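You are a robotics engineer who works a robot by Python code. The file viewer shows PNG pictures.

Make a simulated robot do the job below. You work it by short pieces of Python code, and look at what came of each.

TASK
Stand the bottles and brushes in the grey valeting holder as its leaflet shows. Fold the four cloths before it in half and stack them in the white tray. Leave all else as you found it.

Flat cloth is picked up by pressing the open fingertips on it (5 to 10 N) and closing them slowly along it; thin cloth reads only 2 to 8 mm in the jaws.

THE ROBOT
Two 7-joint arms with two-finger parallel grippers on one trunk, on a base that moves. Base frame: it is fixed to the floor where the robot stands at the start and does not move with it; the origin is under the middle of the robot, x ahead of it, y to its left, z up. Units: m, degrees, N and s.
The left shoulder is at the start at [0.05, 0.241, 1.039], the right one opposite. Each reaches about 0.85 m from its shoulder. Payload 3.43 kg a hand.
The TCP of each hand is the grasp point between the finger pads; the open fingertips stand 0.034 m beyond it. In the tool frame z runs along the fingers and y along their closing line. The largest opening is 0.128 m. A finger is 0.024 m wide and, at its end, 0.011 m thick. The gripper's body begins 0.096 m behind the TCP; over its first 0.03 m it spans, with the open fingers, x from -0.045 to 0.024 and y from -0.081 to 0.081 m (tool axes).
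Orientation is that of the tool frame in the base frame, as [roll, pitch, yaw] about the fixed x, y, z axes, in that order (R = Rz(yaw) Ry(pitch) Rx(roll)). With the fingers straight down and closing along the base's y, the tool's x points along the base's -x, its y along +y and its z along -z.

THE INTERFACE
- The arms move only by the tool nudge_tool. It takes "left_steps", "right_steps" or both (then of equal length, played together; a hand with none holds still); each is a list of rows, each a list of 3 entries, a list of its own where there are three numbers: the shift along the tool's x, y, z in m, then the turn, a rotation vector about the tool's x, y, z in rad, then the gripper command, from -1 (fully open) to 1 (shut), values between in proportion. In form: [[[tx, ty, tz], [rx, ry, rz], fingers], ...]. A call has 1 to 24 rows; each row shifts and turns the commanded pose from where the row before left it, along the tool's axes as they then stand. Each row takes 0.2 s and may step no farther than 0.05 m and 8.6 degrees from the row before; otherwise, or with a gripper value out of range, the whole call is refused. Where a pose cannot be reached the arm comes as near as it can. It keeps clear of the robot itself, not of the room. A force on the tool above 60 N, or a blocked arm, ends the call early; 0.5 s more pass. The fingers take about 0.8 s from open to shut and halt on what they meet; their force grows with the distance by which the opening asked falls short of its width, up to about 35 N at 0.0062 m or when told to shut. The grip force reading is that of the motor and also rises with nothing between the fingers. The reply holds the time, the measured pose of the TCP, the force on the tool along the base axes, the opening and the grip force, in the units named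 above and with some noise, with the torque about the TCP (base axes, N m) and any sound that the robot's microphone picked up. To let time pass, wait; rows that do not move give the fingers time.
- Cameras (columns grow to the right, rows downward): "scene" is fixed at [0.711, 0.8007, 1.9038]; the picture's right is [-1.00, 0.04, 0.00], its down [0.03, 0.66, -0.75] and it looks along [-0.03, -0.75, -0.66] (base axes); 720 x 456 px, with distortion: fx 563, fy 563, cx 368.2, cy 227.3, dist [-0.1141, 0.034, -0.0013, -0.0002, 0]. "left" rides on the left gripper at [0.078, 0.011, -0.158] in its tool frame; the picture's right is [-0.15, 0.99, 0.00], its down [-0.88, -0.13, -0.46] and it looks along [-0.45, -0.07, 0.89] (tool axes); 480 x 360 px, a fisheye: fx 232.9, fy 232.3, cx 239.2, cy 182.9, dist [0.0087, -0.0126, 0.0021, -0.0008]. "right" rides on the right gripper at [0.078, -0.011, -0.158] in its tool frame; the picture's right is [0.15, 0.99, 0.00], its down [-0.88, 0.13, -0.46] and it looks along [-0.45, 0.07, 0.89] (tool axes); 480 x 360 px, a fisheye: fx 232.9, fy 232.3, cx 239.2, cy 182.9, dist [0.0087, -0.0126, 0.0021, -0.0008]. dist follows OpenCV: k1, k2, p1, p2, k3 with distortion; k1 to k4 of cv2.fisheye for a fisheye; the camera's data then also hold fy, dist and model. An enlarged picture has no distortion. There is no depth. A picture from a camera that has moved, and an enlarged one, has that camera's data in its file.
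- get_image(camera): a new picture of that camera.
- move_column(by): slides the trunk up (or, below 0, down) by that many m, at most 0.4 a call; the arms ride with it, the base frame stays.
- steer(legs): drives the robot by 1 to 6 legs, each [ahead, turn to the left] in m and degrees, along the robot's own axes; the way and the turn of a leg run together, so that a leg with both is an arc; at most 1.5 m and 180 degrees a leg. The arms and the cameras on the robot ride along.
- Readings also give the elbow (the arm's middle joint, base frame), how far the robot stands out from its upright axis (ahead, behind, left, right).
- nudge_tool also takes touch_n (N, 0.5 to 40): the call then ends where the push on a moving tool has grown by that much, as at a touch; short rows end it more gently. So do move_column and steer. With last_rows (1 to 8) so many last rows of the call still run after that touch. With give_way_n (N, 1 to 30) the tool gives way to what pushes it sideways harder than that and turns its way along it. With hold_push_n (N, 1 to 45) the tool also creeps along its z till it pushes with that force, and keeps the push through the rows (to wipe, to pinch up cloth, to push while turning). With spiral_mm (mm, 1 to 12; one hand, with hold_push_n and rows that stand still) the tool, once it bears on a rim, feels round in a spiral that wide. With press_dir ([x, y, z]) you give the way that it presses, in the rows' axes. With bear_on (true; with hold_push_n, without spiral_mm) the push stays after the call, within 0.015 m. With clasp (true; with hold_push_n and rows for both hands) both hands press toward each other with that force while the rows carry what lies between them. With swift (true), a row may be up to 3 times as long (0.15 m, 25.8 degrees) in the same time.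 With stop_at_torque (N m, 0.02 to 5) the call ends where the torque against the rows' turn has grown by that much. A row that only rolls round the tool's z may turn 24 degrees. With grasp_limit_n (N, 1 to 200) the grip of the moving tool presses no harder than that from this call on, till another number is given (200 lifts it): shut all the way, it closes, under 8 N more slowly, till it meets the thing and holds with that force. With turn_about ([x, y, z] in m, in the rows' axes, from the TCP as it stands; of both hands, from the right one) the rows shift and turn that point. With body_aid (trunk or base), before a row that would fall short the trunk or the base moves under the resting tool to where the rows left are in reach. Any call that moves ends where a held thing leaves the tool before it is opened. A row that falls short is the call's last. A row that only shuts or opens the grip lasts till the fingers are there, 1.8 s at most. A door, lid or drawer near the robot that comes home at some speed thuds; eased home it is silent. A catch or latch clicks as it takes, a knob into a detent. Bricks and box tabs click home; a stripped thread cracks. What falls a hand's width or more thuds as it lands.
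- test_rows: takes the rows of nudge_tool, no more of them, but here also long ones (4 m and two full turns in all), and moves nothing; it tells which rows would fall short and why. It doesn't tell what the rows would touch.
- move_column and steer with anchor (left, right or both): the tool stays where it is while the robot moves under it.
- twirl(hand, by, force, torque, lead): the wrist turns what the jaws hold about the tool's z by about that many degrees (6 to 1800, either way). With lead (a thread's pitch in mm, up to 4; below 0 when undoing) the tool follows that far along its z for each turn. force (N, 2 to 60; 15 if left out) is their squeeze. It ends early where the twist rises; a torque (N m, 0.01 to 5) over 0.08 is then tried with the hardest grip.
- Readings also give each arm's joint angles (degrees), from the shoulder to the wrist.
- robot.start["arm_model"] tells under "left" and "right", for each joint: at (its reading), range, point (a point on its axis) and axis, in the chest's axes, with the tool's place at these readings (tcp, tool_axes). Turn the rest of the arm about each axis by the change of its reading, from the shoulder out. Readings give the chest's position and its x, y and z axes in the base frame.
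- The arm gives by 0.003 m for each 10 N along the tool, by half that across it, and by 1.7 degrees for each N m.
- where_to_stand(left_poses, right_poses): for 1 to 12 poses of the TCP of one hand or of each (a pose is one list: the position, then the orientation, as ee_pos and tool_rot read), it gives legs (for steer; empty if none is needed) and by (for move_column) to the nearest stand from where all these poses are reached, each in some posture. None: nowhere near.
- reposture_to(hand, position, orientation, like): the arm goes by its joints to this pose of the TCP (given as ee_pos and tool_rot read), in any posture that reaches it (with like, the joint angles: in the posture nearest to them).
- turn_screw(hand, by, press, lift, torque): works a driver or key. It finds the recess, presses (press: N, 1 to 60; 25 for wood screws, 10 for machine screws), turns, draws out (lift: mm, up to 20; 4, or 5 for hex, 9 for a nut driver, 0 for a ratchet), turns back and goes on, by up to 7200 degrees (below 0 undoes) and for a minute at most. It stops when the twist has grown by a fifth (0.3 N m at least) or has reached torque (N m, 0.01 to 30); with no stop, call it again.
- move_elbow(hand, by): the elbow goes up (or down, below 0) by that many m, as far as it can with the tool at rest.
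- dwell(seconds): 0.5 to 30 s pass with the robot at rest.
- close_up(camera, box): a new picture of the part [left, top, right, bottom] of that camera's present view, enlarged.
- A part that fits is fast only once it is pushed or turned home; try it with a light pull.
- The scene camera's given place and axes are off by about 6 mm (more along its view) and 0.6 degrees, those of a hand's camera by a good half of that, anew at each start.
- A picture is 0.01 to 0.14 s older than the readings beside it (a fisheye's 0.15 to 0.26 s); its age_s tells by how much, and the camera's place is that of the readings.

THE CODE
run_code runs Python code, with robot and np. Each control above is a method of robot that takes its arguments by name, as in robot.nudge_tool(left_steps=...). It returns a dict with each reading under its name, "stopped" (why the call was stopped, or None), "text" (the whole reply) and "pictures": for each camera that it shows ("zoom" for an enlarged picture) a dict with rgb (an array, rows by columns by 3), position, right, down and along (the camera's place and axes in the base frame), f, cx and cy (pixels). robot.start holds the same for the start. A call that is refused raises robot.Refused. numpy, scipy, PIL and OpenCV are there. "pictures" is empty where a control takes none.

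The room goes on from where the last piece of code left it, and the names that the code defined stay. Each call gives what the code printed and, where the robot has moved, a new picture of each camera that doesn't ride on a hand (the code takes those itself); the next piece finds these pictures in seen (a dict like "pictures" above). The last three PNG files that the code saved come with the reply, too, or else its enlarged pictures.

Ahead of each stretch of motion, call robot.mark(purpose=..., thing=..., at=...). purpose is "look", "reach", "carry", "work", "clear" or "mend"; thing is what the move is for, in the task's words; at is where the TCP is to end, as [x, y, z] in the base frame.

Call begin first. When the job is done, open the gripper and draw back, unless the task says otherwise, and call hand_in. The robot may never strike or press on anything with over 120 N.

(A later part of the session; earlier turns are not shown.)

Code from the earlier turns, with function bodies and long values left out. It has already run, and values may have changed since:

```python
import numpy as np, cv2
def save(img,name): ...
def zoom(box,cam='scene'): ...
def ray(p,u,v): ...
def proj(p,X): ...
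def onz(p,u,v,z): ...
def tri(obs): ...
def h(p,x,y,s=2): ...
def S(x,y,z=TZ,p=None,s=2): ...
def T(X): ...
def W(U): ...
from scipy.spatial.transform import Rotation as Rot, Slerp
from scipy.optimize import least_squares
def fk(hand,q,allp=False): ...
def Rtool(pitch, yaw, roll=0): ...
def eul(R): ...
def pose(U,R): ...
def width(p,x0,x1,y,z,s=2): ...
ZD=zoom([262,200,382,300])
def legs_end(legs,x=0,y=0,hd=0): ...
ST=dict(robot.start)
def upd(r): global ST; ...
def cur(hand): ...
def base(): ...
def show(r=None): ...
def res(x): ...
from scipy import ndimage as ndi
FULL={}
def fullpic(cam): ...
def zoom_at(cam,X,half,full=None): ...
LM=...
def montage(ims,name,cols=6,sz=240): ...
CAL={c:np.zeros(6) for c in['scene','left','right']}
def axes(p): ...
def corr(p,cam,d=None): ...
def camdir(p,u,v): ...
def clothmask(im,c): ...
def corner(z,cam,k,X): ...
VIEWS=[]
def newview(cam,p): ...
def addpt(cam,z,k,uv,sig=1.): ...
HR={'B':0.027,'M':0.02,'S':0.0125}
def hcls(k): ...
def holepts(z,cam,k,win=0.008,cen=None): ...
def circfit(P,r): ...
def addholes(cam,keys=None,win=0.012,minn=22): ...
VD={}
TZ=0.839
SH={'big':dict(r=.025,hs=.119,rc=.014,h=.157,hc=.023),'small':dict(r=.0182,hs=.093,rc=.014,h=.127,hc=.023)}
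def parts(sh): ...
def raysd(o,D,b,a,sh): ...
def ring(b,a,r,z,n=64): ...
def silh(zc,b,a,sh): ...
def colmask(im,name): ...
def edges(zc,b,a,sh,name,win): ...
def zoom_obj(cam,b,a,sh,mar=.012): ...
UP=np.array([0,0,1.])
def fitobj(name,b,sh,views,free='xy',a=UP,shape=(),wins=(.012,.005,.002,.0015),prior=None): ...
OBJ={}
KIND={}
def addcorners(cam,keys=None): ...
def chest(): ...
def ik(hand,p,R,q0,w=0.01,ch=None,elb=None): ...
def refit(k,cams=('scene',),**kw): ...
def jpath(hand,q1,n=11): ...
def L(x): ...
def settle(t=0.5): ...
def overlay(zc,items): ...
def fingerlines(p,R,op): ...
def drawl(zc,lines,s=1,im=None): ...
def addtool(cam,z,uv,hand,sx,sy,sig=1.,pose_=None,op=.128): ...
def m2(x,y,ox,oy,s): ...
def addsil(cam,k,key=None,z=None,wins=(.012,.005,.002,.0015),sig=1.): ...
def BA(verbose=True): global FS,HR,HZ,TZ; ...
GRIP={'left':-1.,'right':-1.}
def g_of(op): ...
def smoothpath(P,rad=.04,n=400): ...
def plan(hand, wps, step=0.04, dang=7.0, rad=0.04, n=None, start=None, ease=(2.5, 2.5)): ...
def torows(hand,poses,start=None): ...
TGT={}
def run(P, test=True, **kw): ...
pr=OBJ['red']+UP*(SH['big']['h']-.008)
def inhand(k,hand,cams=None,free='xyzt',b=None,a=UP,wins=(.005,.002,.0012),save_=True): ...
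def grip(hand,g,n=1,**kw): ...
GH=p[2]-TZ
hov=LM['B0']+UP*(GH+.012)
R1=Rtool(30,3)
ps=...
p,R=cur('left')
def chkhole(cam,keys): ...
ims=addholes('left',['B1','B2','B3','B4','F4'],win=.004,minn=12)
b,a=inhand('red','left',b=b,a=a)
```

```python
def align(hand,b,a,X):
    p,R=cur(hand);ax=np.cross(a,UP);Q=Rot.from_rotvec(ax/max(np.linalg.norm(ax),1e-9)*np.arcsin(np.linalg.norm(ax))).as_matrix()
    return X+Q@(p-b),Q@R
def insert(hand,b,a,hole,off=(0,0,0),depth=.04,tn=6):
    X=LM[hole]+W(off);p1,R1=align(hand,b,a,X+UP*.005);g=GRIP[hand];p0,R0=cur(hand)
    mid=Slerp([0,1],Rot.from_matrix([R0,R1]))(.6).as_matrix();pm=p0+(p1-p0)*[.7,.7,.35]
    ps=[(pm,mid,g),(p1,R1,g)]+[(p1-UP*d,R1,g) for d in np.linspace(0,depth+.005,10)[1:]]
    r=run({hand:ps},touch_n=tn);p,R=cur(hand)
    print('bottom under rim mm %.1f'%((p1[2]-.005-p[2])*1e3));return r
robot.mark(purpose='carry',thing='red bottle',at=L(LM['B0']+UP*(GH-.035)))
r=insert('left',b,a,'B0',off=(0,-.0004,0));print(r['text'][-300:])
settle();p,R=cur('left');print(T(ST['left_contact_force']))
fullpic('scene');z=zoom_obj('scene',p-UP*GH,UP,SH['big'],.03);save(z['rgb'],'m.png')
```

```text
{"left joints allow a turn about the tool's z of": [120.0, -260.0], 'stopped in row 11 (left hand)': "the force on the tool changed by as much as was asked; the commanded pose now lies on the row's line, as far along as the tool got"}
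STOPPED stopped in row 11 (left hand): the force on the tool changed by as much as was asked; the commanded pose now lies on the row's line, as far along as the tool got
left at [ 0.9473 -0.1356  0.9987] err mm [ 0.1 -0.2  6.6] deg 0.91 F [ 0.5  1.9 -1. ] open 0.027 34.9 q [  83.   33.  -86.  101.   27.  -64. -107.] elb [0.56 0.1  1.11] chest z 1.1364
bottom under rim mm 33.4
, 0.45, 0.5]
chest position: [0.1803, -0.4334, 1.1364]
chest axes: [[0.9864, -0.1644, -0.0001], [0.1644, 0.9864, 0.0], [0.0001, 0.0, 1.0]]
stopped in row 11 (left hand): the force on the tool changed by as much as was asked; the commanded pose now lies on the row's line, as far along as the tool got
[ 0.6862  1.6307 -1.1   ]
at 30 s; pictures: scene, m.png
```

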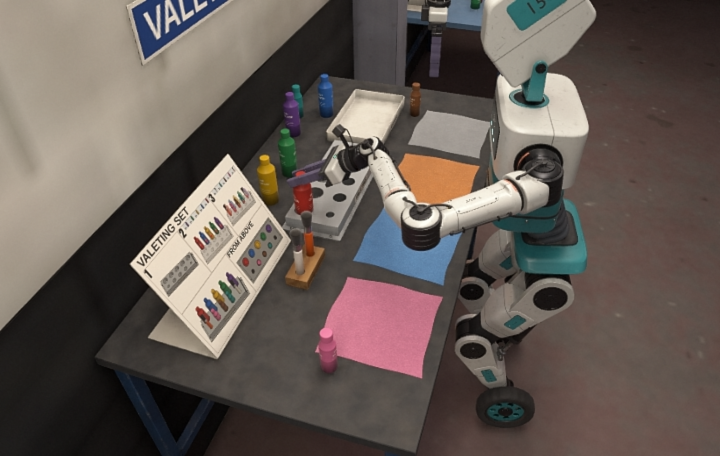

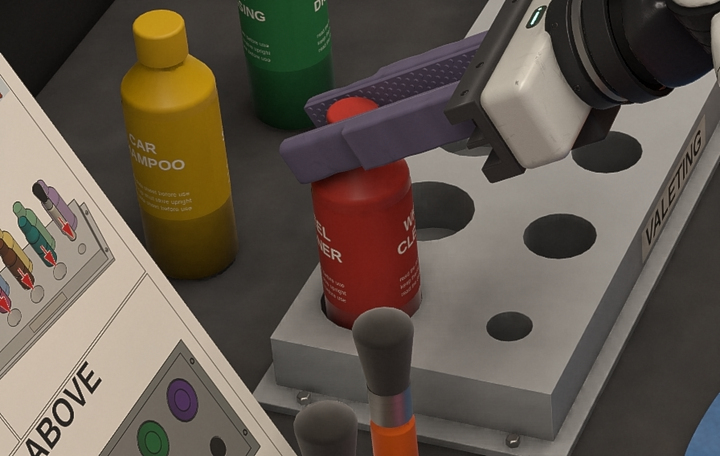

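```python
b,a=inhand('red','left',b=p-UP*GH,save_=False);print('bottom - hole',T(b-LM['B0'])*1e3)
zc=corr(ZD,'scene')
def hgt(zc,x,y,X,s=2):
    d=ray(*h(zc,x,y,s));o=zc['position'];t=(X[:2]-o[:2])@d[:2]/(d[:2]@d[:2]);return (o+t*d)[2]
# block top height from its near corner
c0=S(592,815,.840,zc);print('block top',hgt(zc,584,746,c0),T(c0))
BT=hgt(zc,584,746,c0)
wb=S(523,652,BT,zc);ob=S(615,487,BT,zc);print(T(wb),T(ob))
print('white: handle top',hgt(zc,501,452,wb),'ferrule top',hgt(zc,494,398,wb),'head',hgt(zc,480,290,wb))
print('orange: handle top',hgt(zc,596,290,ob),'ferrule top',hgt(zc,590,234,ob),'head',hgt(zc,579,128,ob))
SH['brush']=dict(parts=[(.011,0,.103,.002)]);KIND['white']=KIND['orange']='brush'
OBJ['white']=np.r_[wb[:2],.845];OBJ['orange']=np.r_[ob[:2],.845]
ims=[]
for k in['white','orange']:
    fullpic('scene');z=zoom_obj('scene',OBJ[k]+UP*.03,UP,SH['brush'],.03);ims.append(overlay(corr(z,'scene'),[(OBJ[k],UP,SH['brush'])]))
montage(ims,'m.png',cols=2,sz=720)
```

```text
red base [ 0.9468 -0.1359  0.8469] tilt deg [ 0.09 -0.15] n [66, 46] e 0.12 grip height 0.1517 axis in tool mm [0.2 0.4 0.4]
bottom - hole [ -0.757   -0.5845 -33.5857]
block top 0.8683075361954549 [0.8382 0.1176 0.84  ]
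[0.8684 0.0888 0.8683] [0.8684 0.0185 0.8683]
white: handle top 0.9463924904882814 ferrule top 0.9665818798163935 head 1.0058259571670178
orange: handle top 0.9457371195112539 ferrule top 0.966816349959517 head 1.0056138589151105
at 30 s; pictures: m.png
```

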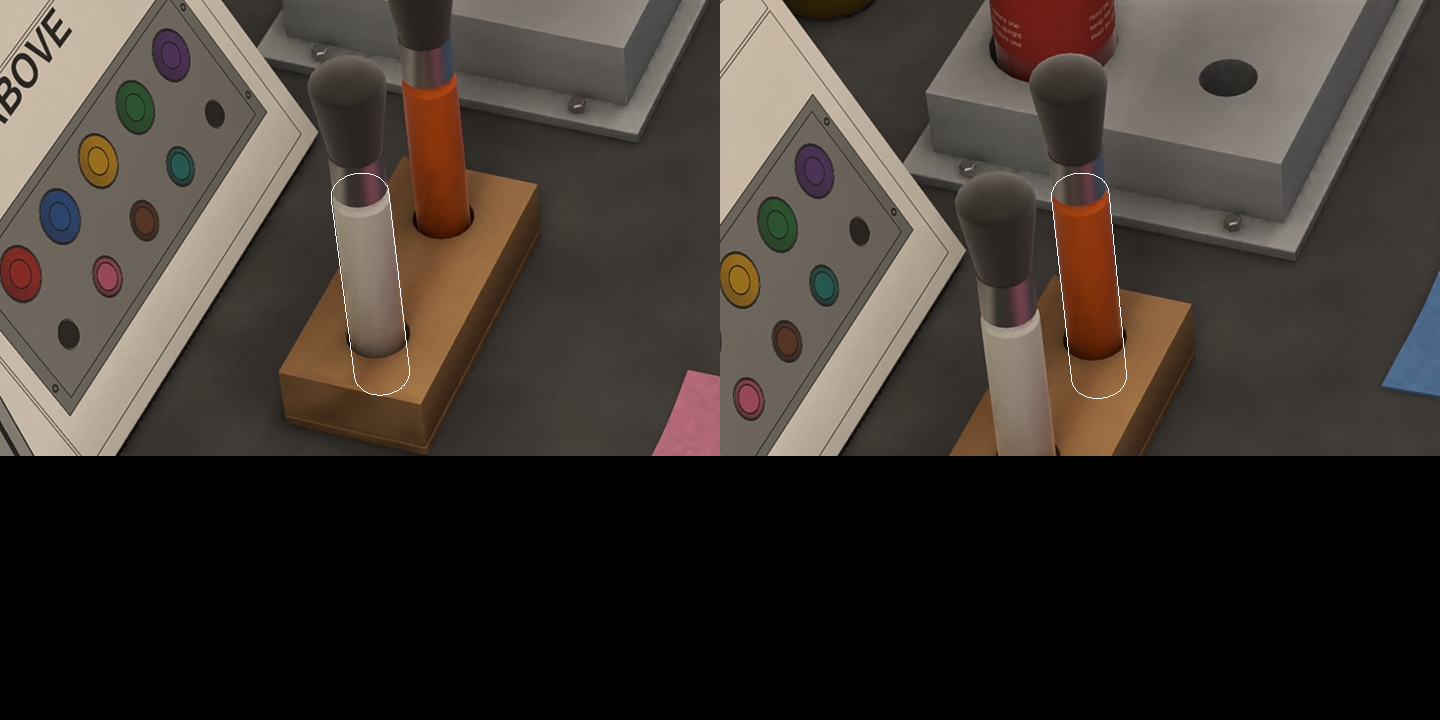

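```python
CMD={}
CMD['left']=(cur('left')[0],Rot.from_euler('z',-.4,degrees=True).as_matrix()@Rot.from_rotvec(W([0,-1,0])*np.radians(.3)).as_matrix()@TGT['left'][1])
CMD['right']=cur('right')
def mv(hand,wps,**kw): return plan(hand,wps,start=CMD[hand],**kw)
def run(P,test=True,quiet=False,**kw):
    rows={hd:torows(hd,ps,CMD[hd]) for hd,ps in P.items()};n=max(len(v) for v in rows.values());st={hd:cur(hd)[0] for hd in P}
    for hd in rows: rows[hd]+=[[[0,0,0],[0,0,0],rows[hd][-1][2]]]*(n-len(rows[hd]))
    done=n
    for i in range(0,n,24):
        a={hd+'_steps':v[i:i+24] for hd,v in rows.items()}
        if test:
            t=robot.test_rows(**a)
            if t['text'].strip()!='every row is in reach':
                print('TEST',t['text'])
                if test is True: raise Exception('not all in reach')
        r=upd(robot.nudge_tool(**a,**kw))
        extra={k:v for k,v in r.items() if k not in robot.start and k!='pictures' and 'joints allow' not in k and not k.startswith('stopped in')}
        if extra: print(extra)
        if r['stopped']:
            print('STOPPED',r['stopped'][:110])
            import re;m=re.search(r'row (\d+)',r['stopped']);done=i+(int(m.group(1)) if m else 1);break
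    for hd,ps in P.items():
        e=ps[min(done,len(ps))-1];GRIP[hd]=e[2];p,R=cur(hd);err=p-e[0];d=e[0]-CMD[hd][0];Rc=e[1]
        if r['stopped'] or 'hold_push_n' in kw: CMD[hd]=(p,Rc)
        else:
            derr=(p-st[hd])-d
            if np.linalg.norm(d)>.15 and np.linalg.norm(derr)<.006: Rc=Rot.from_rotvec(np.cross(d,derr)/(d@d+.2**2)).as_matrix()@Rc
            CMD[hd]=(p,Rc)
        print(hd,'at',T(p),'err mm',(T(err)*1e3).round(1),'deg %.2f'%np.degrees(Rot.from_matrix(R.T@e[1]).magnitude()),'F',T(ST[hd+'_contact_force']).round(1),'open',ST[hd+'_opening'],ST[hd+'_gripper_force'],'q',np.round(ST[hd+'_joint angles']),'elb',T(ST[hd+'_elbow']).round(2),'cz',ST['chest position'][2])
    return r
Rw=Rtool(30,8);pw=np.r_[OBJ['white'][:2],.928];prew=pw-Rw[:,2]*.095
robot.mark(purpose='clear',thing='red bottle',at=L(prew))
grip('left',g_of(.06))
p,R=CMD['left']
ps=mv('left',[(p-R[:,2]*.085,R,None),(W([.775,-.08,1.04]),None,None),(prew,Rw,None)],rad=[.03,.07],step=.045)
run({'left':ps});settle()
fullpic('left');save(cv2.resize(FULL['left']['rgb'],None,fx=2,fy=2,interpolation=cv2.INTER_CUBIC),'l.png')
for k in['green','yellow']: OBJ[k],_,_,im=refit(k,wins=(.004,.002,.0015))
Rg=Rtool(30,15);pg=OBJ['green']+UP*(SH['big']['h']-.0075);pre=pg-Rg[:,2]*.08
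q,e,el,wr=ik('right',pre,Rg,[90,30,-95,90,25,-60,-100],elb=1.13);print(q,e,el);jpath('right',q,6)
```

```text
grip 0.06 0.0 F [ 0.2  1.7 -0.7] None
left at [0.7868 0.0776 0.9743] err mm [-0.1  0.3 -1.2] deg 0.36 F [ 0.4 -0.2 -0.6] open 0.06 0.0 q [  76.   81.  -84.  128.   29.  -48. -111.] elb [0.33 0.21 1.12] cz 1.1365
green [1.0839, -0.3378, 0.8416] [82] 0.19
yellow [1.0823, -0.1877, 0.8416] [121] 0.18
[  88.5279   34.7728  -85.4389   94.8377   35.8194  -62.7878 -112.523 ] 5.589033633325173e-07 [ 0.7004 -0.684   1.1312]
0.0 tcp [ 0.662 -0.486  1.238] z [ 0.  0. -1.] cam [ 0.586 -0.501  1.396] elb [ 0.534 -0.738  1.37 ]
0.2 tcp [ 0.673 -0.323  1.237] z [-0.17  0.59 -0.79] cam [ 0.624 -0.43   1.369] elb [ 0.588 -0.723  1.343]
0.4 tcp [ 0.724 -0.218  1.297] z [-0.14  0.95 -0.28] cam [ 0.673 -0.371  1.368] elb [ 0.634 -0.71   1.304]
0.6 tcp [ 0.85  -0.2    1.319] z [0.26 0.96 0.1 ] cam [ 0.756 -0.343  1.361] elb [ 0.669 -0.699  1.253]
0.8 tcp [ 0.985 -0.256  1.224] z [ 0.74  0.67 -0.01] cam [ 0.856 -0.349  1.301] elb [ 0.692 -0.69   1.195]
1.0 tcp [ 1.017 -0.356  1.033] z [ 0.84  0.22 -0.5 ] cam [ 0.922 -0.381  1.179] elb [ 0.7   -0.684  1.131]
at 34 s; pictures: scene, l.png
```

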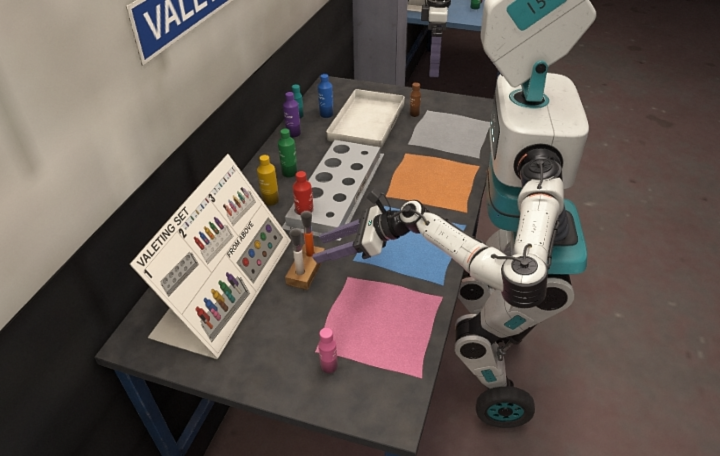

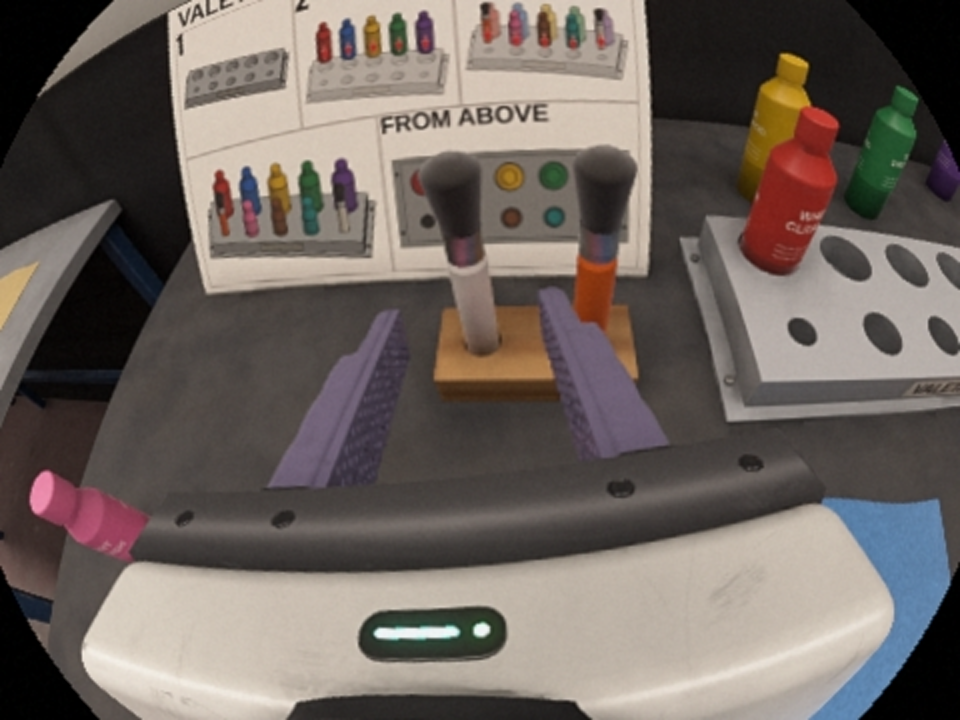

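```python
pg=OBJ['green']+UP*(SH['big']['h']-.0065);pre=pg-Rg[:,2]*.08
robot.mark(purpose='reach',thing='green bottle',at=L(pg))
try:
    r=upd(robot.reposture_to(hand='right',position=L(pre),orientation=L(eul(Rg)),like=L(q)));settle();show();CMD['right']=(pre,Rg)
    p=fullpic('right');save(cv2.resize(p['rgb'],None,fx=2,fy=2,interpolation=cv2.INTER_CUBIC),'l.png')
except robot.Refused as e: print(e)
```

```text
stopped None clock 38.5 base [ 0.3169 -0.3462  1.1371] 10.427105249304365
left [0.7867 0.0774 0.9744] pitch 29.7 yaw 8.0 F [2.5, -0.4, -0.5] M [0.17, 0.17, 0.04] open 0.06 0.0 q [75.6, 81.2, -84.4, 127.8, 28.6, -48.3, -111.0] elb [0.3322 0.2106 1.122 ]
right [ 1.0169 -0.356   1.0339] pitch 29.9 yaw 15.4 F [-0.8, 1.7, 0.0] M [-0.07, -0.04, -0.24] open 0.128 0.1 q [87.8, 35.0, -84.5, 95.0, 35.6, -62.7, -113.0] elb [ 0.6997 -0.6848  1.129 ]
at 38 s; pictures: scene, l.png
```

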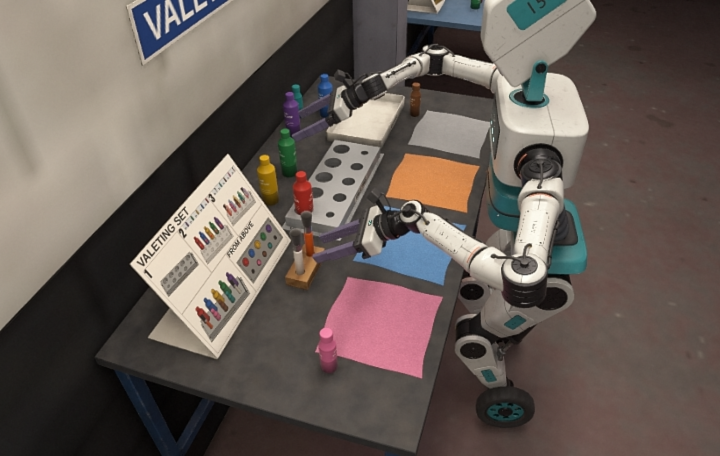

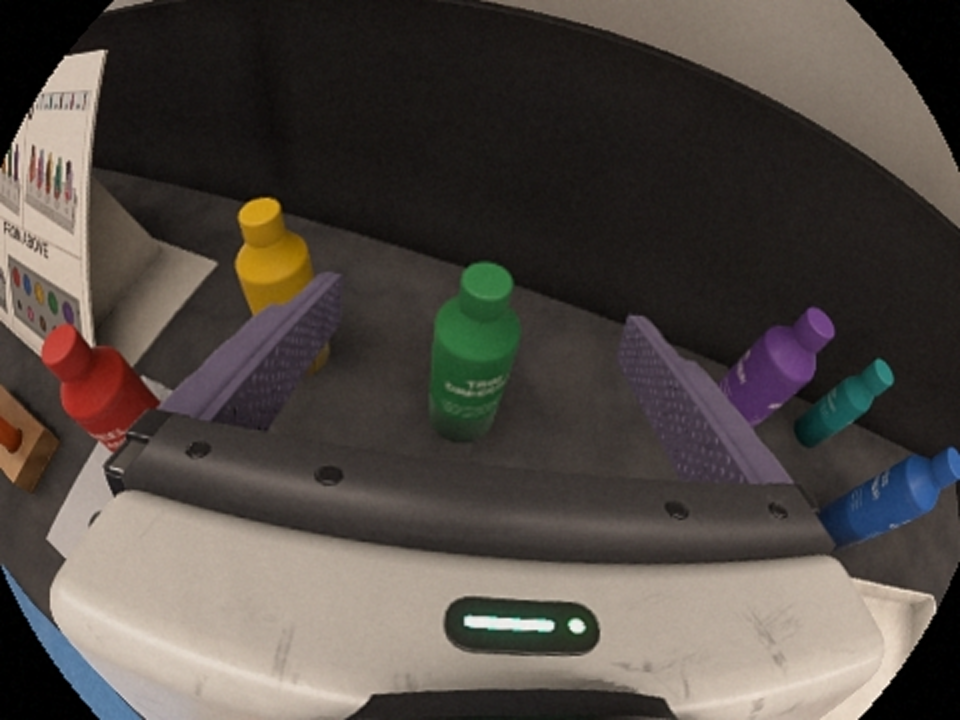

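```python
fullpic('scene');fullpic('left')
ims=[addsil('right',k,wins=(.005,.002,.0015)) for k in['yellow','green','purple','teal','blue']]+addholes('left',['B1','B2','B3','F0','F1'],win=.004)+[addsil('left','green',wins=(.004,.002,.0015))]
montage(ims,'h.png',cols=6,sz=240)
BA()
for k in ['yellow','green','purple','teal','blue','brown','pink']: OBJ[k]=LM['o_'+k].copy()
```

```text
scene [-0.4  1.2 -8.6] [ 0.38 -0.03  0.5 ] sd [1.  0.9 1.3] [0.03 0.04 0.04]
left [ 3.4  1.2 -0.8] [0.17 0.14 0.  ] sd [0.2 0.3 0.7] [0.06 0.04 0.05]
right [-1.5  4.5  1.1] [ 0.03 -0.2   0.06] sd [0.3 0.4 0.8] [0.07 0.06 0.06]
B0 [ 0.9476 -0.1358  0.8801] [0.5 0.3 0.7]
B4 [ 0.948  -0.4636  0.8801] [0.5 0.4 0.7]
F0 [ 0.8677 -0.1359  0.8801] [0.4 0.3 0.7]
F4 [ 0.8681 -0.4637  0.8801] [0.5 0.4 0.7]
o_blue [ 1.0994 -0.7233  0.8414] [0.7 0.8 0.7]
o_brown [ 0.7837 -0.8182  0.8414] [0.7 0.9 0.7]
o_green [ 1.0837 -0.3385  0.8414] [0.5 0.4 0.7]
o_pink [0.7041 0.3236 0.8414] [0.5 0.4 0.7]
o_purple [ 1.1653 -0.5634  0.8414] [0.6 0.6 0.7]
o_red [0.6779 0.4196 0.8414] [0.5 0.5 0.7]
o_teal [ 1.1965 -0.6827  0.8414] [0.7 0.8 0.7]
o_yellow [ 1.0824 -0.1886  0.8413] [0.5 0.4 0.7]
G [ 0.8801  0.842   0.0273  0.0204  0.0125  0.8414  0.1587  0.1234 -0.0002  0.0006 -0.0008] cost 109.51371801300891
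0 scene [-0.  0. -0.] [ 0. -0.  0.] bnl:0.4 bnr:1.9 tl:0.8 tl:0.9 o_brown:0.6
1 left [-0.6  1.   1. ] [-0.03 -0.09 -0.09] pnl:1.0 bnr:0.6 bfr:0.4 gnl:0.4 gfl:0.4
2 right [ 0.2 -0.1  0.5] [ 0.   -0.02  0.01] pnl:0.8 pfl:1.1 bnr:0.6 onl:0.4
3 left [-0.3  0.4 -0.1] [-0.06 -0.06 -0.06] pnl:3.1 pnr:2.3 bnl:1.3 bnr:0.6 bfl:0.8 onl:1.6 ofl:0.8 ofr:1.0
4 right [ 0.1  0.1 -0.1] [-0.01  0.02 -0.02] pnr:4.7 bnl:1.9 bnr:1.6 onl:1.1 onr:1.2 ofr:0.5 gnl:2.8 gfl:1.5
5 left [-1.4  0.3 -0.9] [-0.01 -0.17 -0.02] pnl:1.0 pfl:0.7 pfr:0.4 bnl:0.5
6 right [ 0.2 -0.4 -0.5] [ 0.02  0.02 -0.01] pnr:0.6 bnr:1.0 ofr:0.4
7 left [ 0.4  0.5 -0.1] [-0.09  0.06  0.03] 
8 right [ 0.2 -0.1 -0.1] [0.02 0.05 0.04] 
9 left [-0.3  0.5  0. ] [-0.03  0.01  0.11] 
10 right [-1.1 -0.7 -0.1] [ 0.07 -0.09 -0.02] 
11 left [-0.3  0.2  0.3] [0.01 0.05 0.02]
at 38 s; pictures: h.png
```

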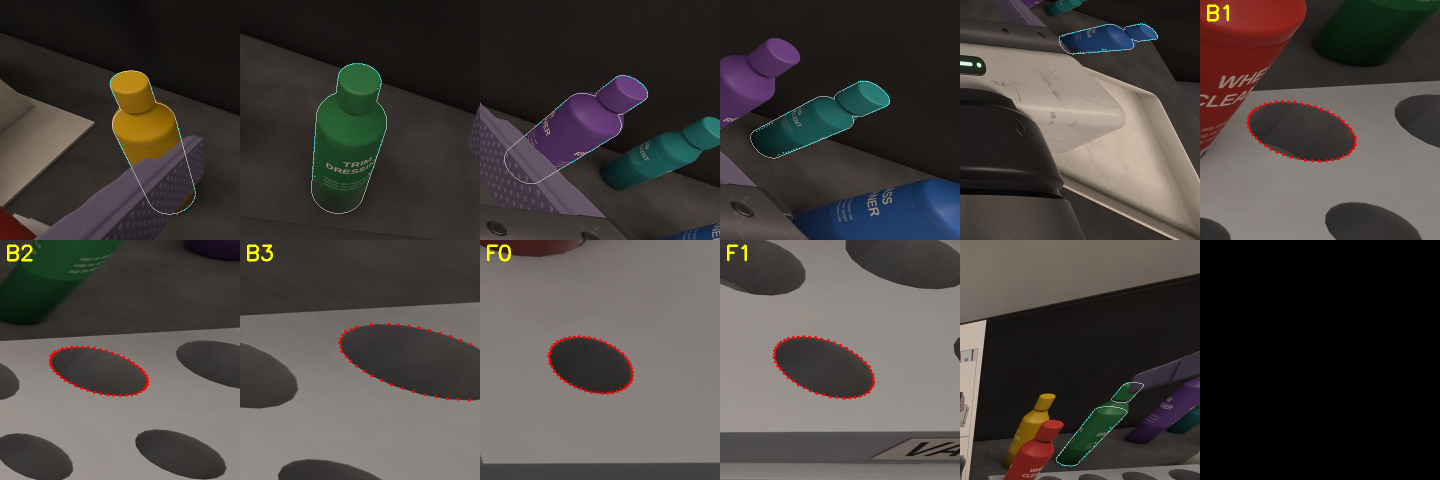

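```python
def corrv(p,cam):
    for i,v in enumerate(VIEWS):
        if v[0]==cam and i in VD and np.allclose(v[1],p['position'],atol=4e-4) and np.allclose(v[2],axes(p),atol=1.5e-3): return corr(p,cam,CAL[cam]+VD[i])
    return corr(p,cam)
def handfit(k,hand,wins=(.005,.002,.0015)):
    fullpic(hand);sh=SH[KIND[k]];z=corr(zoom_obj(hand,OBJ[k],UP,sh),hand)
    b,a,s,im,n,e=fitobj(k,OBJ[k],sh,[z],wins=wins,prior=lambda b,a:(b-OBJ[k])*.3);print('handfit',k,(T(b-OBJ[k])*1e3).round(1),n,round(e,2));return b,n[0],im[0]
DG=.0065
def approach(k,hand,R,name,via=(),op=.06,gh=None,b=None):
    if b is None:
        b,n,im=handfit(k,hand)
        if n<25 or np.linalg.norm(b-OBJ[k])>.005: save(im,'m.png');raise Exception('bottle not where expected')
    pg=b+UP*(gh or SH[KIND[k]]['h']-DG);robot.mark(purpose='reach',thing=name,at=L(pg))
    run({hand:mv(hand,list(via)+[(pg,R,g_of(op))],step=.03)});settle()
    b,n,im=handfit(k,hand);p,Rm=cur(hand);off=Rm.T@(b+UP*(p[2]-b[2])-p);print('axis in tool',(off*1e3).round(1))
    if n<20 or np.linalg.norm(off)>.003: save(im,'m.png');raise Exception('not centred')
    return pg
pg=approach('green','right',Rg,'green bottle')
grip('right',1.)
p,R=CMD['right'];GH=p[2]-TZ;R1=Rtool(30,12);hov=LM['B3']+UP*(GH+.012)
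robot.mark(purpose='carry',thing='green bottle',at=L(LM['B3']+UP*(GH-.034)))
run({'right':mv('right',[(p+UP*.085,R,None),(hov+UP*.035,R1,None),(hov,None,None)],rad=[.03,.03],step=.04)});settle()
def inhand(k,hand,cams=None,free='xyzt',b=None,a=UP,wins=(.005,.002,.0012),save_=True,prior=None):
    cams=cams or('scene',hand);sh=SH[KIND[k]];b=OBJ[k] if b is None else b
    for c in cams: fullpic(c)
    vs=[corrv(zoom_obj(c,b,a,sh),c) for c in cams]
    b1,a1,s,im,n,e=fitobj(k,b,sh,vs,free=free,a=a,wins=wins,prior=prior)
    p,R=cur(hand);zg=(p-b1)@a1
    print(k,cams,'base',T(b1),'tilt deg',np.degrees(T(a1)[:2]).round(2),'n',n,'e %.2f'%e,'grip height %.4f'%zg,'axis in tool mm',(R.T@(b1+a1*zg-p)*1e3).round(1))
    if save_:
        H=max(i.shape[0] for i in im);M=np.concatenate([np.pad(i,((0,H-i.shape[0]),(0,0),(0,0))) for i in im],1);save(M,'m.png')
    return b1,a1
p,R=cur('right')
for cams in[('scene','right'),('scene','left'),('scene','left','right')]:
    b,a=inhand('green','right',cams,b=p-UP*GH);print('   bottom - hole',(T(b-LM['B3'])*1e3).round(1))
```

```text
handfit green [-1.2 -2.1  0. ] [68] 0.08
right at [ 1.0825 -0.3403  0.9929] err mm [ 0.   0.2 -0.7] deg 0.23 F [-1.6  1.  -1.4] open 0.06 0.1 q [  85.   26.  -86.   74.   35.  -51. -118.] elb [ 0.71 -0.64  1.11] cz 1.1371
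handfit green [-1.1 -2.   0. ] [53] 0.06
axis in tool [0.1 0.1 0.2]
grip 0.027 35.4 F [-1.2  1.  -1.4] None
right at [ 0.9479 -0.3819  1.0434] err mm [-0.  -0.2 -0.2] deg 0.14 F [-0.8  1.8 -2. ] open 0.027 35.0 q [  89.   42.  -84.  113.   34.  -76. -105.] elb [ 0.69 -0.72  1.13] cz 1.1371
green ('scene', 'right') base [ 0.951  -0.3819  0.8907] tilt deg [-0.43 -0.33] n [53, 34] e 0.15 grip height 0.1533 axis in tool mm [0.8 1.2 1.4]
   bottom - hole [ 3.1 -0.2 10.6]
green ('scene', 'left') base [ 0.9497 -0.3809  0.8913] tilt deg [ 0.16 -0.39] n [54, 23] e 0.18 grip height 0.1526 axis in tool mm [1.1 0.5 1.8]
   bottom - hole [ 1.8  0.8 11.2]
green ('scene', 'left', 'right') base [ 0.9508 -0.382   0.8906] tilt deg [-0.32 -0.26] n [55, 27, 32] e 0.19 grip height 0.1533 axis in tool mm [0.9 1.2 1.5]
   bottom - hole [ 2.9 -0.4 10.5]
at 44 s; pictures: scene, m.png
```

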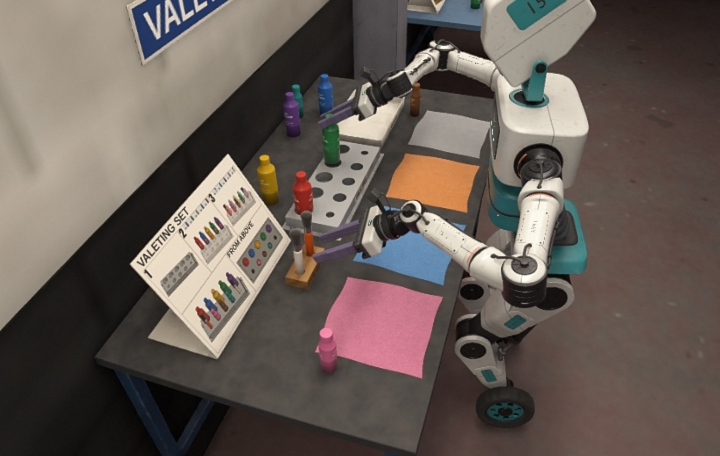

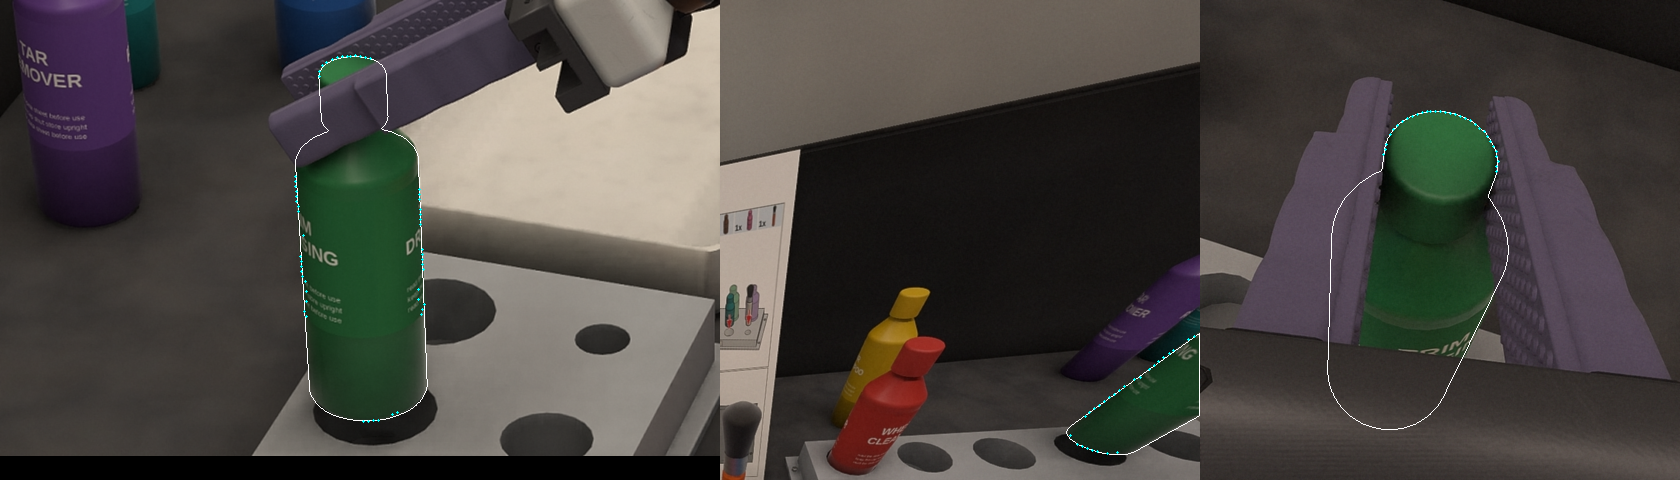

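```python
edges_col=edges
def edges_grad(zc,b,a,sh,name,win):
    m,ex=silh(zc,b,a,sh);cs,_=cv2.findContours(m,cv2.RETR_LIST,cv2.CHAIN_APPROX_NONE)
    if not cs: return np.zeros((0,2))
    c=np.concatenate([c[::4,0] for c in cs]);H,Wd=m.shape
    wp=max(2.5,win*zc['f']/((b+a*.07-zc['position'])@zc['along']))
    c=c[(ex[c[:,1],c[:,0]]==0)&(c[:,0]>6)&(c[:,1]>6)&(c[:,0]<Wd-7)&(c[:,1]<H-7)]
    g=cv2.GaussianBlur(m.astype(np.float32),(0,0),3);gy,gx=np.gradient(g);n=-np.stack([gx[c[:,1],c[:,0]],gy[c[:,1],c[:,0]]],1);n/=np.linalg.norm(n,axis=1,keepdims=True)+1e-9
    cm=cv2.dilate(colmask(zc['rgb'],name),np.ones((int(wp*3)|1,)*2,np.uint8));f=cv2.GaussianBlur(zc['rgb'].astype(np.float32),(0,0),0.6);ts=np.arange(-wp-2,wp+2.01,.2);out=[]
    for p,nn in zip(c,n):
        q=np.clip(np.round(p-nn*wp*2).astype(int),0,[Wd-1,H-1])
        if cm[q[1],q[0]]<.5: continue
        tt=np.array([-nn[1],nn[0]]);col=0
        for s in(-2,-1,0,1,2):
            uv=p+s*tt+np.outer(ts,nn);col=col+np.stack([ndi.map_coordinates(f[...,k],[uv[:,1],uv[:,0]],order=1,mode='nearest') for k in range(3)],1)/5
        gr=np.linalg.norm(ndi.gaussian_filter1d(col,2,axis=0,order=1),axis=1)*5;j=10+np.argmax(gr[10:-10])
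        if gr[j]<3.5 or j in(10,len(ts)-11): continue
        out.append(p+ts[j]*nn)
    return np.array(out).reshape(-1,2)
def edges(zc,b,a,sh,name,win):
    return edges_col(zc,b,a,sh,name,win) if win>0 and win!=.0016 and win!=.0011 else edges_grad(zc,b,a,sh,name,win)
GW=(.005,.002,.0016,.0011)
for cams in[('scene','right'),('scene','left','right'),('scene','left')]:
    b,a=inhand('green','right',cams,b=p-UP*GH,wins=GW);print('   bottom - hole',(T(b-LM['B3'])*1e3).round(1))
```

```text
green ('scene', 'right') base [ 0.9506 -0.3823  0.8905] tilt deg [-0.21 -0.18] n [113, 53] e 0.18 grip height 0.1534 axis in tool mm [0.9 1.3 1.6]
   bottom - hole [ 2.7 -0.7 10.4]
green ('scene', 'left', 'right') base [ 0.9507 -0.3822  0.8905] tilt deg [-0.23 -0.2 ] n [115, 47, 54] e 0.19 grip height 0.1534 axis in tool mm [0.9 1.3 1.6]
   bottom - hole [ 2.8 -0.6 10.4]
green ('scene', 'left') base [ 0.9498 -0.3809  0.8915] tilt deg [ 0.05 -0.16] n [118, 54] e 0.22 grip height 0.1524 axis in tool mm [ 1.  -0.2  1.8]
   bottom - hole [ 1.9  0.8 11.4]
at 44 s; pictures: m.png
```

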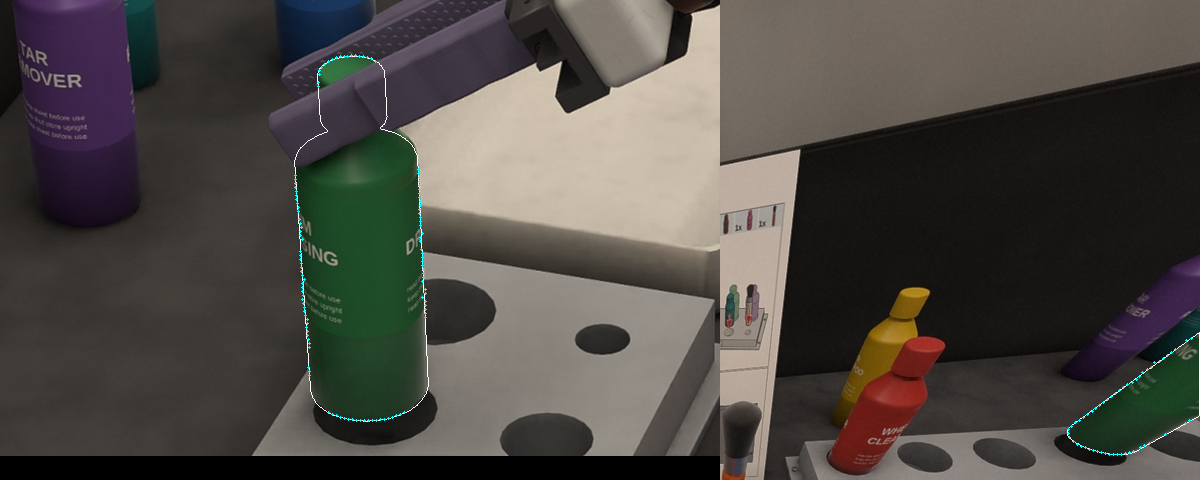

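```python
def insert(hand,b,a,hole,off=(0,0,0),depth=.038,tn=6):
    X=LM[hole]+W(off);p0,R0=cur(hand);p1,R1=align(hand,b,a,X+UP*.005);g=GRIP[hand];pc,Rc=CMD[hand]
    if np.degrees(np.arccos(min(1,a[2])))<.35: p1,R1=X+UP*.005+(p0-b),R0
    R1=R1@R0.T@Rc;p1=p1+pc-p0
    mid=Slerp([0,1],Rot.from_matrix([Rc,R1]))(.7).as_matrix();pm=pc+(p1-pc)*[.8,.8,.4]
    ps=[(pm,mid,g),(p1,R1,g)]+[(p1-UP*d,R1,g) for d in np.linspace(0,depth+.005,10)[1:]]
    r=run({hand:ps},touch_n=tn);p,R=cur(hand);d=(p1[2]-.005-p[2])*1e3
    print('bottom under rim mm %.1f'%d);return d
robot.mark(purpose='carry',thing='green bottle',at=L(LM['B3']+UP*(GH-.034)))
d=insert('right',b,a,'B3',off=(0,-.0003,0))
settle();p,R=cur('right');b,a=inhand('green','right',('scene','left'),b=p-UP*GH,wins=GW);print('   bottom - hole',(T(b-LM['B3'])*1e3).round(1))
```

```text
right at [ 0.9462 -0.3828  0.9992] err mm [0.2 0.2 5.2] deg 0.22 F [-2.1  0.1  3.3] open 0.027 34.9 q [  85.   42.  -88.  113.   28.  -73. -101.] elb [ 0.68 -0.72  1.12] cz 1.1369
bottom under rim mm 32.8
green ('scene', 'left') base [ 0.9478 -0.3801  0.8484] tilt deg [-0.24  0.07] n [88, 38] e 0.19 grip height 0.1508 axis in tool mm [ 0.8 -2.7  1.3]
   bottom - hole [ -0.1   1.5 -31.7]
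at 47 s; pictures: scene, m.png
```

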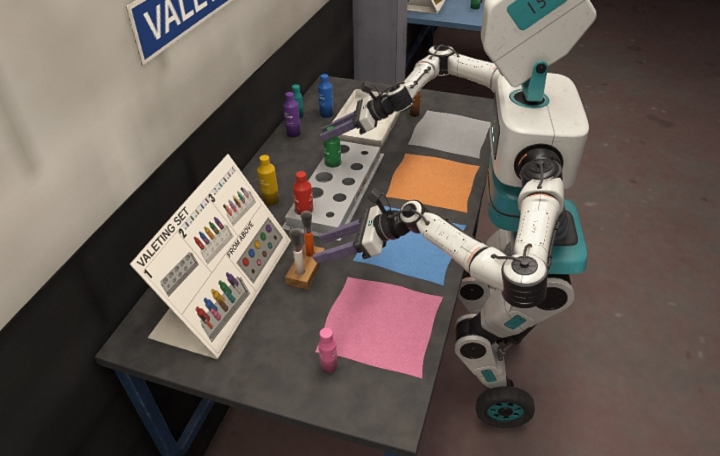

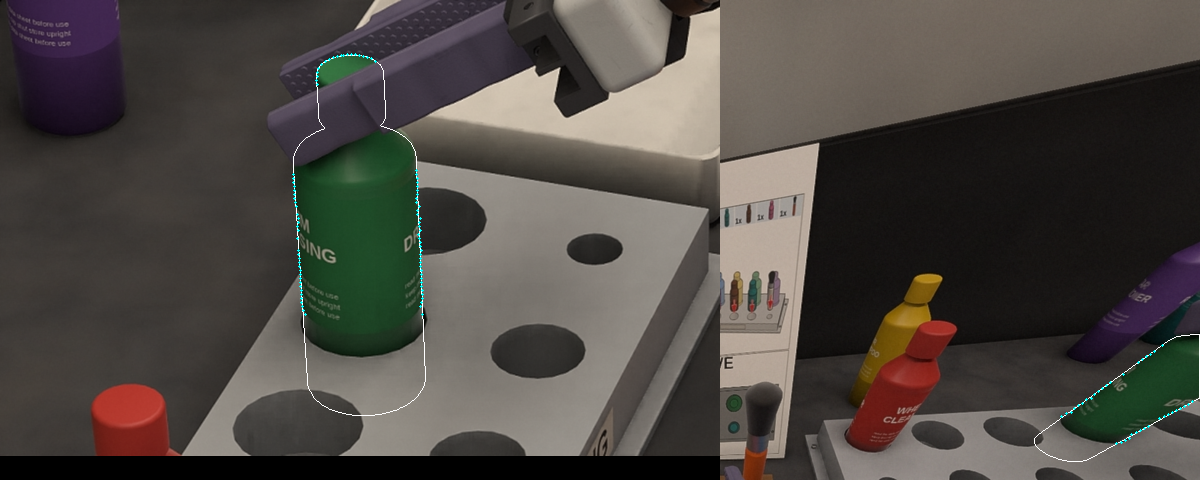

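```python
OFF={'right':W([-.0015,-.0015,0]),'left':W([0,0,0])}
robot.mark(purpose='clear',thing='green bottle',at=L(cur('right')[0]+UP*.05))
grip('right',g_of(.06))
Ry=Rtool(30,39);pg=OBJ['yellow']+OFF['right']+UP*(SH['big']['h']-DG);pre=pg-Ry[:,2]*.075
robot.mark(purpose='reach',thing='yellow bottle',at=L(pg))
p,R=CMD['right']
run({'right':mv('right',[(p+UP*.065,R,None),(pre,Ry,None)],rad=.035,step=.04)});settle()
approach('yellow','right',Ry,'yellow bottle')
def carry(k,hand,hole,name,R1,via,cams=('scene','left'),hv=.012):
    p,R=CMD[hand];gh=p[2]-OBJ[k][2];hov=LM[hole]+OFF[hand]+UP*(gh+hv)
    robot.mark(purpose='carry',thing=name,at=L(LM[hole]+UP*(gh-.034)))
    w,rad=via(p,R,hov)
    run({hand:mv(hand,w+[(hov,R1,None)],rad=rad,step=.045)});settle()
    p,R=cur(hand);b,a=inhand(k,hand,cams,b=p-OFF[hand]-UP*gh,wins=GW);print('   bottom - hole',(T(b-LM[hole])*1e3).round(1));return b,a,gh
grip('right',1.)
R1=Rtool(30,20)
b,a,GH=carry('yellow','right','B2','yellow bottle',R1,lambda p,R,hov:([(p+UP*.085,R,None),(hov+UP*.035,R1,None)],[.03,.03]))
```

```text
grip 0.06 0.1 F [-1.4  0.4 -1.2] None
right at [ 1.0307 -0.231   1.0271] err mm [ 0.3 -0.  -3.9] deg 0.19 F [-2.   1.2 -2. ] open 0.06 0.2 q [  88.   22.  -86.   75.   54.  -40. -141.] elb [ 0.72 -0.62  1.13] cz 1.1367
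handfit yellow [-0.5 -2.3  0. ] [120] 0.18
right at [ 1.0812 -0.1906  0.9938] err mm [-0.7  0.3  0.3] deg 0.70 F [-1.2  1.  -1.2] open 0.06 0.1 q [  86.    8.  -86.   49.   64.  -31. -156.] elb [ 0.72 -0.54  1.11] cz 1.1367
handfit yellow [-0.7 -2.3  0. ] [63] 0.1
axis in tool [0.1 0.2 0.1]
grip 0.0268 34.8 F [-1.6  1.7 -1.1] None
right at [ 0.947  -0.3022  1.0427] err mm [ 0.7 -0.9 -1.8] deg 0.69 F [-1.4  1.7 -4.4] open 0.0268 35.3 q [  93.   32.  -90.  106.   36.  -68. -104.] elb [ 0.71 -0.67  1.15] cz 1.1366
yellow ('scene', 'left') base [ 0.9485 -0.3012  0.89  ] tilt deg [0.18 0.08] n [156, 84] e 0.19 grip height 0.1529 axis in tool mm [ 1.  -0.4  1.8]
   bottom - hole [ 0.7 -1.4  9.9]
at 56 s; pictures: scene, m.png
```

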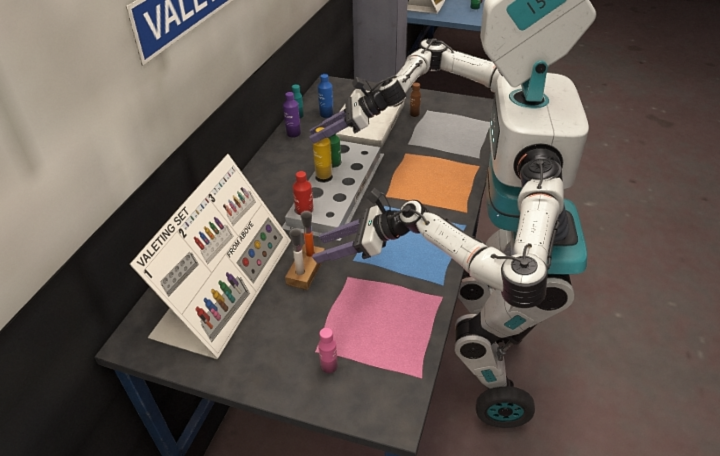

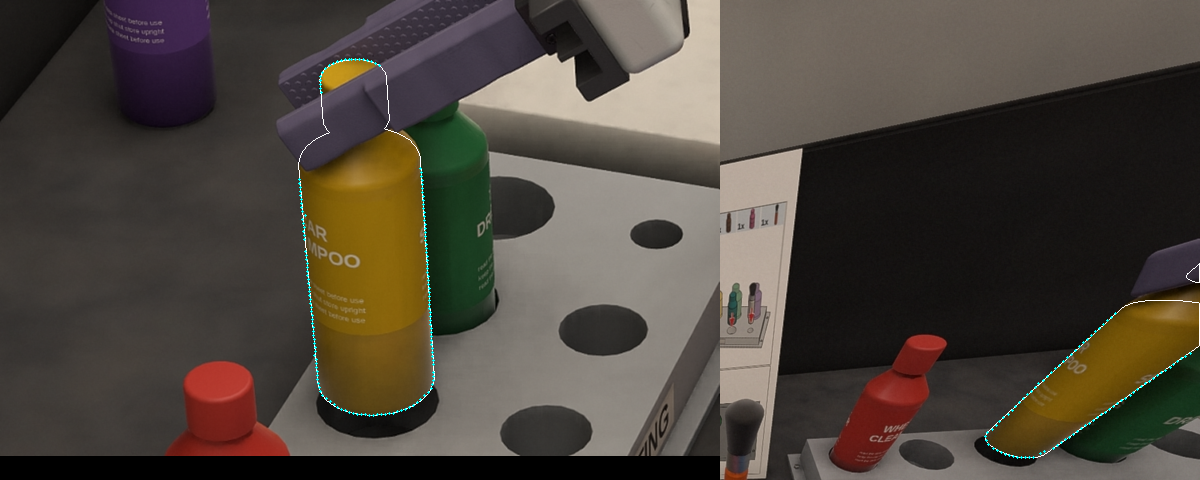

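```python
def resync(hand,w=.6):
    p,R=cur(hand);CMD[hand]=(p,Slerp([0,1],Rot.from_matrix([CMD[hand][1],R]))(w).as_matrix())
def seat(k,hand,hole,name,b,a,gh,off=(0,0,0),need=30,op=.06):
    resync(hand);robot.mark(purpose='carry',thing=name,at=L(LM[hole]+UP*(gh-.034)))
    d=insert(hand,b,a,hole,off=off)
    if d<need: raise Exception('not down')
    robot.mark(purpose='clear',thing=name,at=L(cur(hand)[0]+UP*.05))
    grip(hand,g_of(op));resync(hand,.5);OBJ[k]=LM[hole]-UP*.0335
seat('yellow','right','B2','yellow bottle',b,a,GH,off=(0,-.0002,0))
Rp=Rtool(30,1);pg=OBJ['purple']+OFF['right']+UP*(SH['big']['h']-DG);pre=pg-Rp[:,2]*.075
robot.mark(purpose='reach',thing='purple bottle',at=L(pg))
p,R=CMD['right']
run({'right':mv('right',[(p+UP*.07,R,None),(W([1.02,-.48,1.065]),None,None),(pre,Rp,None)],rad=[.03,.08],step=.045)});settle();resync('right',.4)
approach('purple','right',Rp,'purple bottle')
grip('right',1.)
R1=Rtool(30,8)
b,a,GH=carry('purple','right','B4','purple bottle',R1,lambda p,R,hov:([(p+UP*.095,R,None),(hov+UP*.04,R1,None)],[.03,.03]),cams=('scene','right'))
```

```text
STOPPED stopped in row 11 (right hand): the force on the tool changed by as much as was asked; the commanded pose now 
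right at [ 0.9466 -0.2999  1.    ] err mm [0.1 1.  5. ] deg 0.12 F [-0.4 -0.6 -1.4] open 0.0268 35.4 q [  89.   32.  -92.  106.   30.  -66. -101.] elb [ 0.71 -0.67  1.13] cz 1.1366
bottom under rim mm 33.0
grip 0.06 0.0 F [-0.3 -0.   0.4] None
right at [ 1.0986 -0.5666  1.0307] err mm [-0.3 -0.6 -0.4] deg 0.32 F [-1.4  0.2  0.1] open 0.06 0.1 q [  92.   50.  -90.   83.   43.  -50. -120.] elb [ 0.66 -0.76  1.14] cz 1.1354
handfit purple [-1.  -2.1  0. ] [71] 0.13
right at [ 1.164  -0.565   0.9932] err mm [-0.3  0.5 -0.4] deg 0.10 F [-2.1  1.7  0.1] open 0.06 0.1 q [  88.   39.  -90.   59.   47.  -39. -129.] elb [ 0.69 -0.7   1.12] cz 1.1354
handfit purple [-0.6 -2.2  0. ] [51] 0.06
axis in tool [0.4 0.2 0.7]
grip 0.027 34.9 F [-2.1  2.   2. ] None
right at [ 0.9473 -0.4652  1.0443] err mm [ 0.7 -0.1  0.4] deg 0.28 F [-1.3  0.9 -2.7] open 0.027 35.7 q [  96.   55.  -91.  119.   37.  -70. -104.] elb [ 0.64 -0.78  1.15] cz 1.1359
purple ('scene', 'right') base [ 0.9489 -0.465   0.8908] tilt deg [-0.12 -0.57] n [83, 56] e 0.14 grip height 0.1537 axis in tool mm [0.8 1.3 1.5]
   bottom - hole [ 0.9 -1.4 10.7]
at 69 s; pictures: scene, m.png
```

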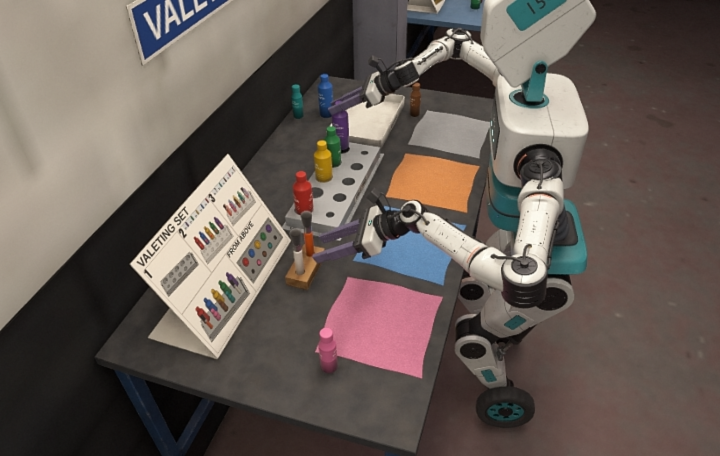

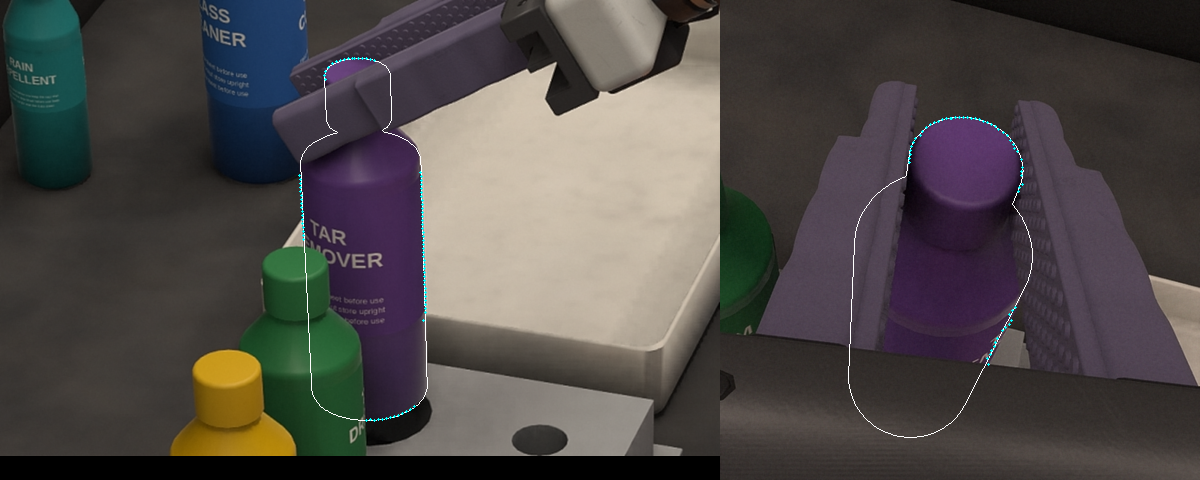

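```python
corrv0=corrv
def corrv(p,cam):
    q=corrv0(p,cam)
    if cam=='right': q['position']=q['position']+W([.0009,.002,0])
    return q
p,R=cur('right')
for cams in[('scene','left'),('scene','right')]:
    b,a=inhand('purple','right',cams,b=p-OFF['right']-UP*GH,wins=GW);print('   bottom - hole',(T(b-LM['B4'])*1e3).round(1))
```

```text
Traceback (most recent call last):
  File "code43", line 9, in <module>
    b,a=inhand('purple','right',cams,b=p-OFF['right']-UP*GH,wins=GW);print('   bottom - hole',(T(b-LM['B4'])*1e3).round(1))
        ~~~~~~^^^^^^^^^^^^^^^^^^^^^^^^^^^^^^^^^^^^^^^^^^^^^^^^^^^^^^
  File "code38", line 27, in inhand
    vs=[corrv(zoom_obj(c,b,a,sh),c) for c in cams]
              ~~~~~~~~^^^^^^^^^^
  File "code15", line 63, in zoom_obj
    return zoom([int(round(x)) for x in box],cam)
  File "code2", line 3, in zoom
    return robot.close_up(camera=cam,box=box)['pictures']['zoom']
           ~~~~~~~~~~~~~~^^^^^^^^^^^^^^^^^^^^
Refused: 485 is not a number from 0 to 480
at 69 s; pictures: 419_zoom.png
```

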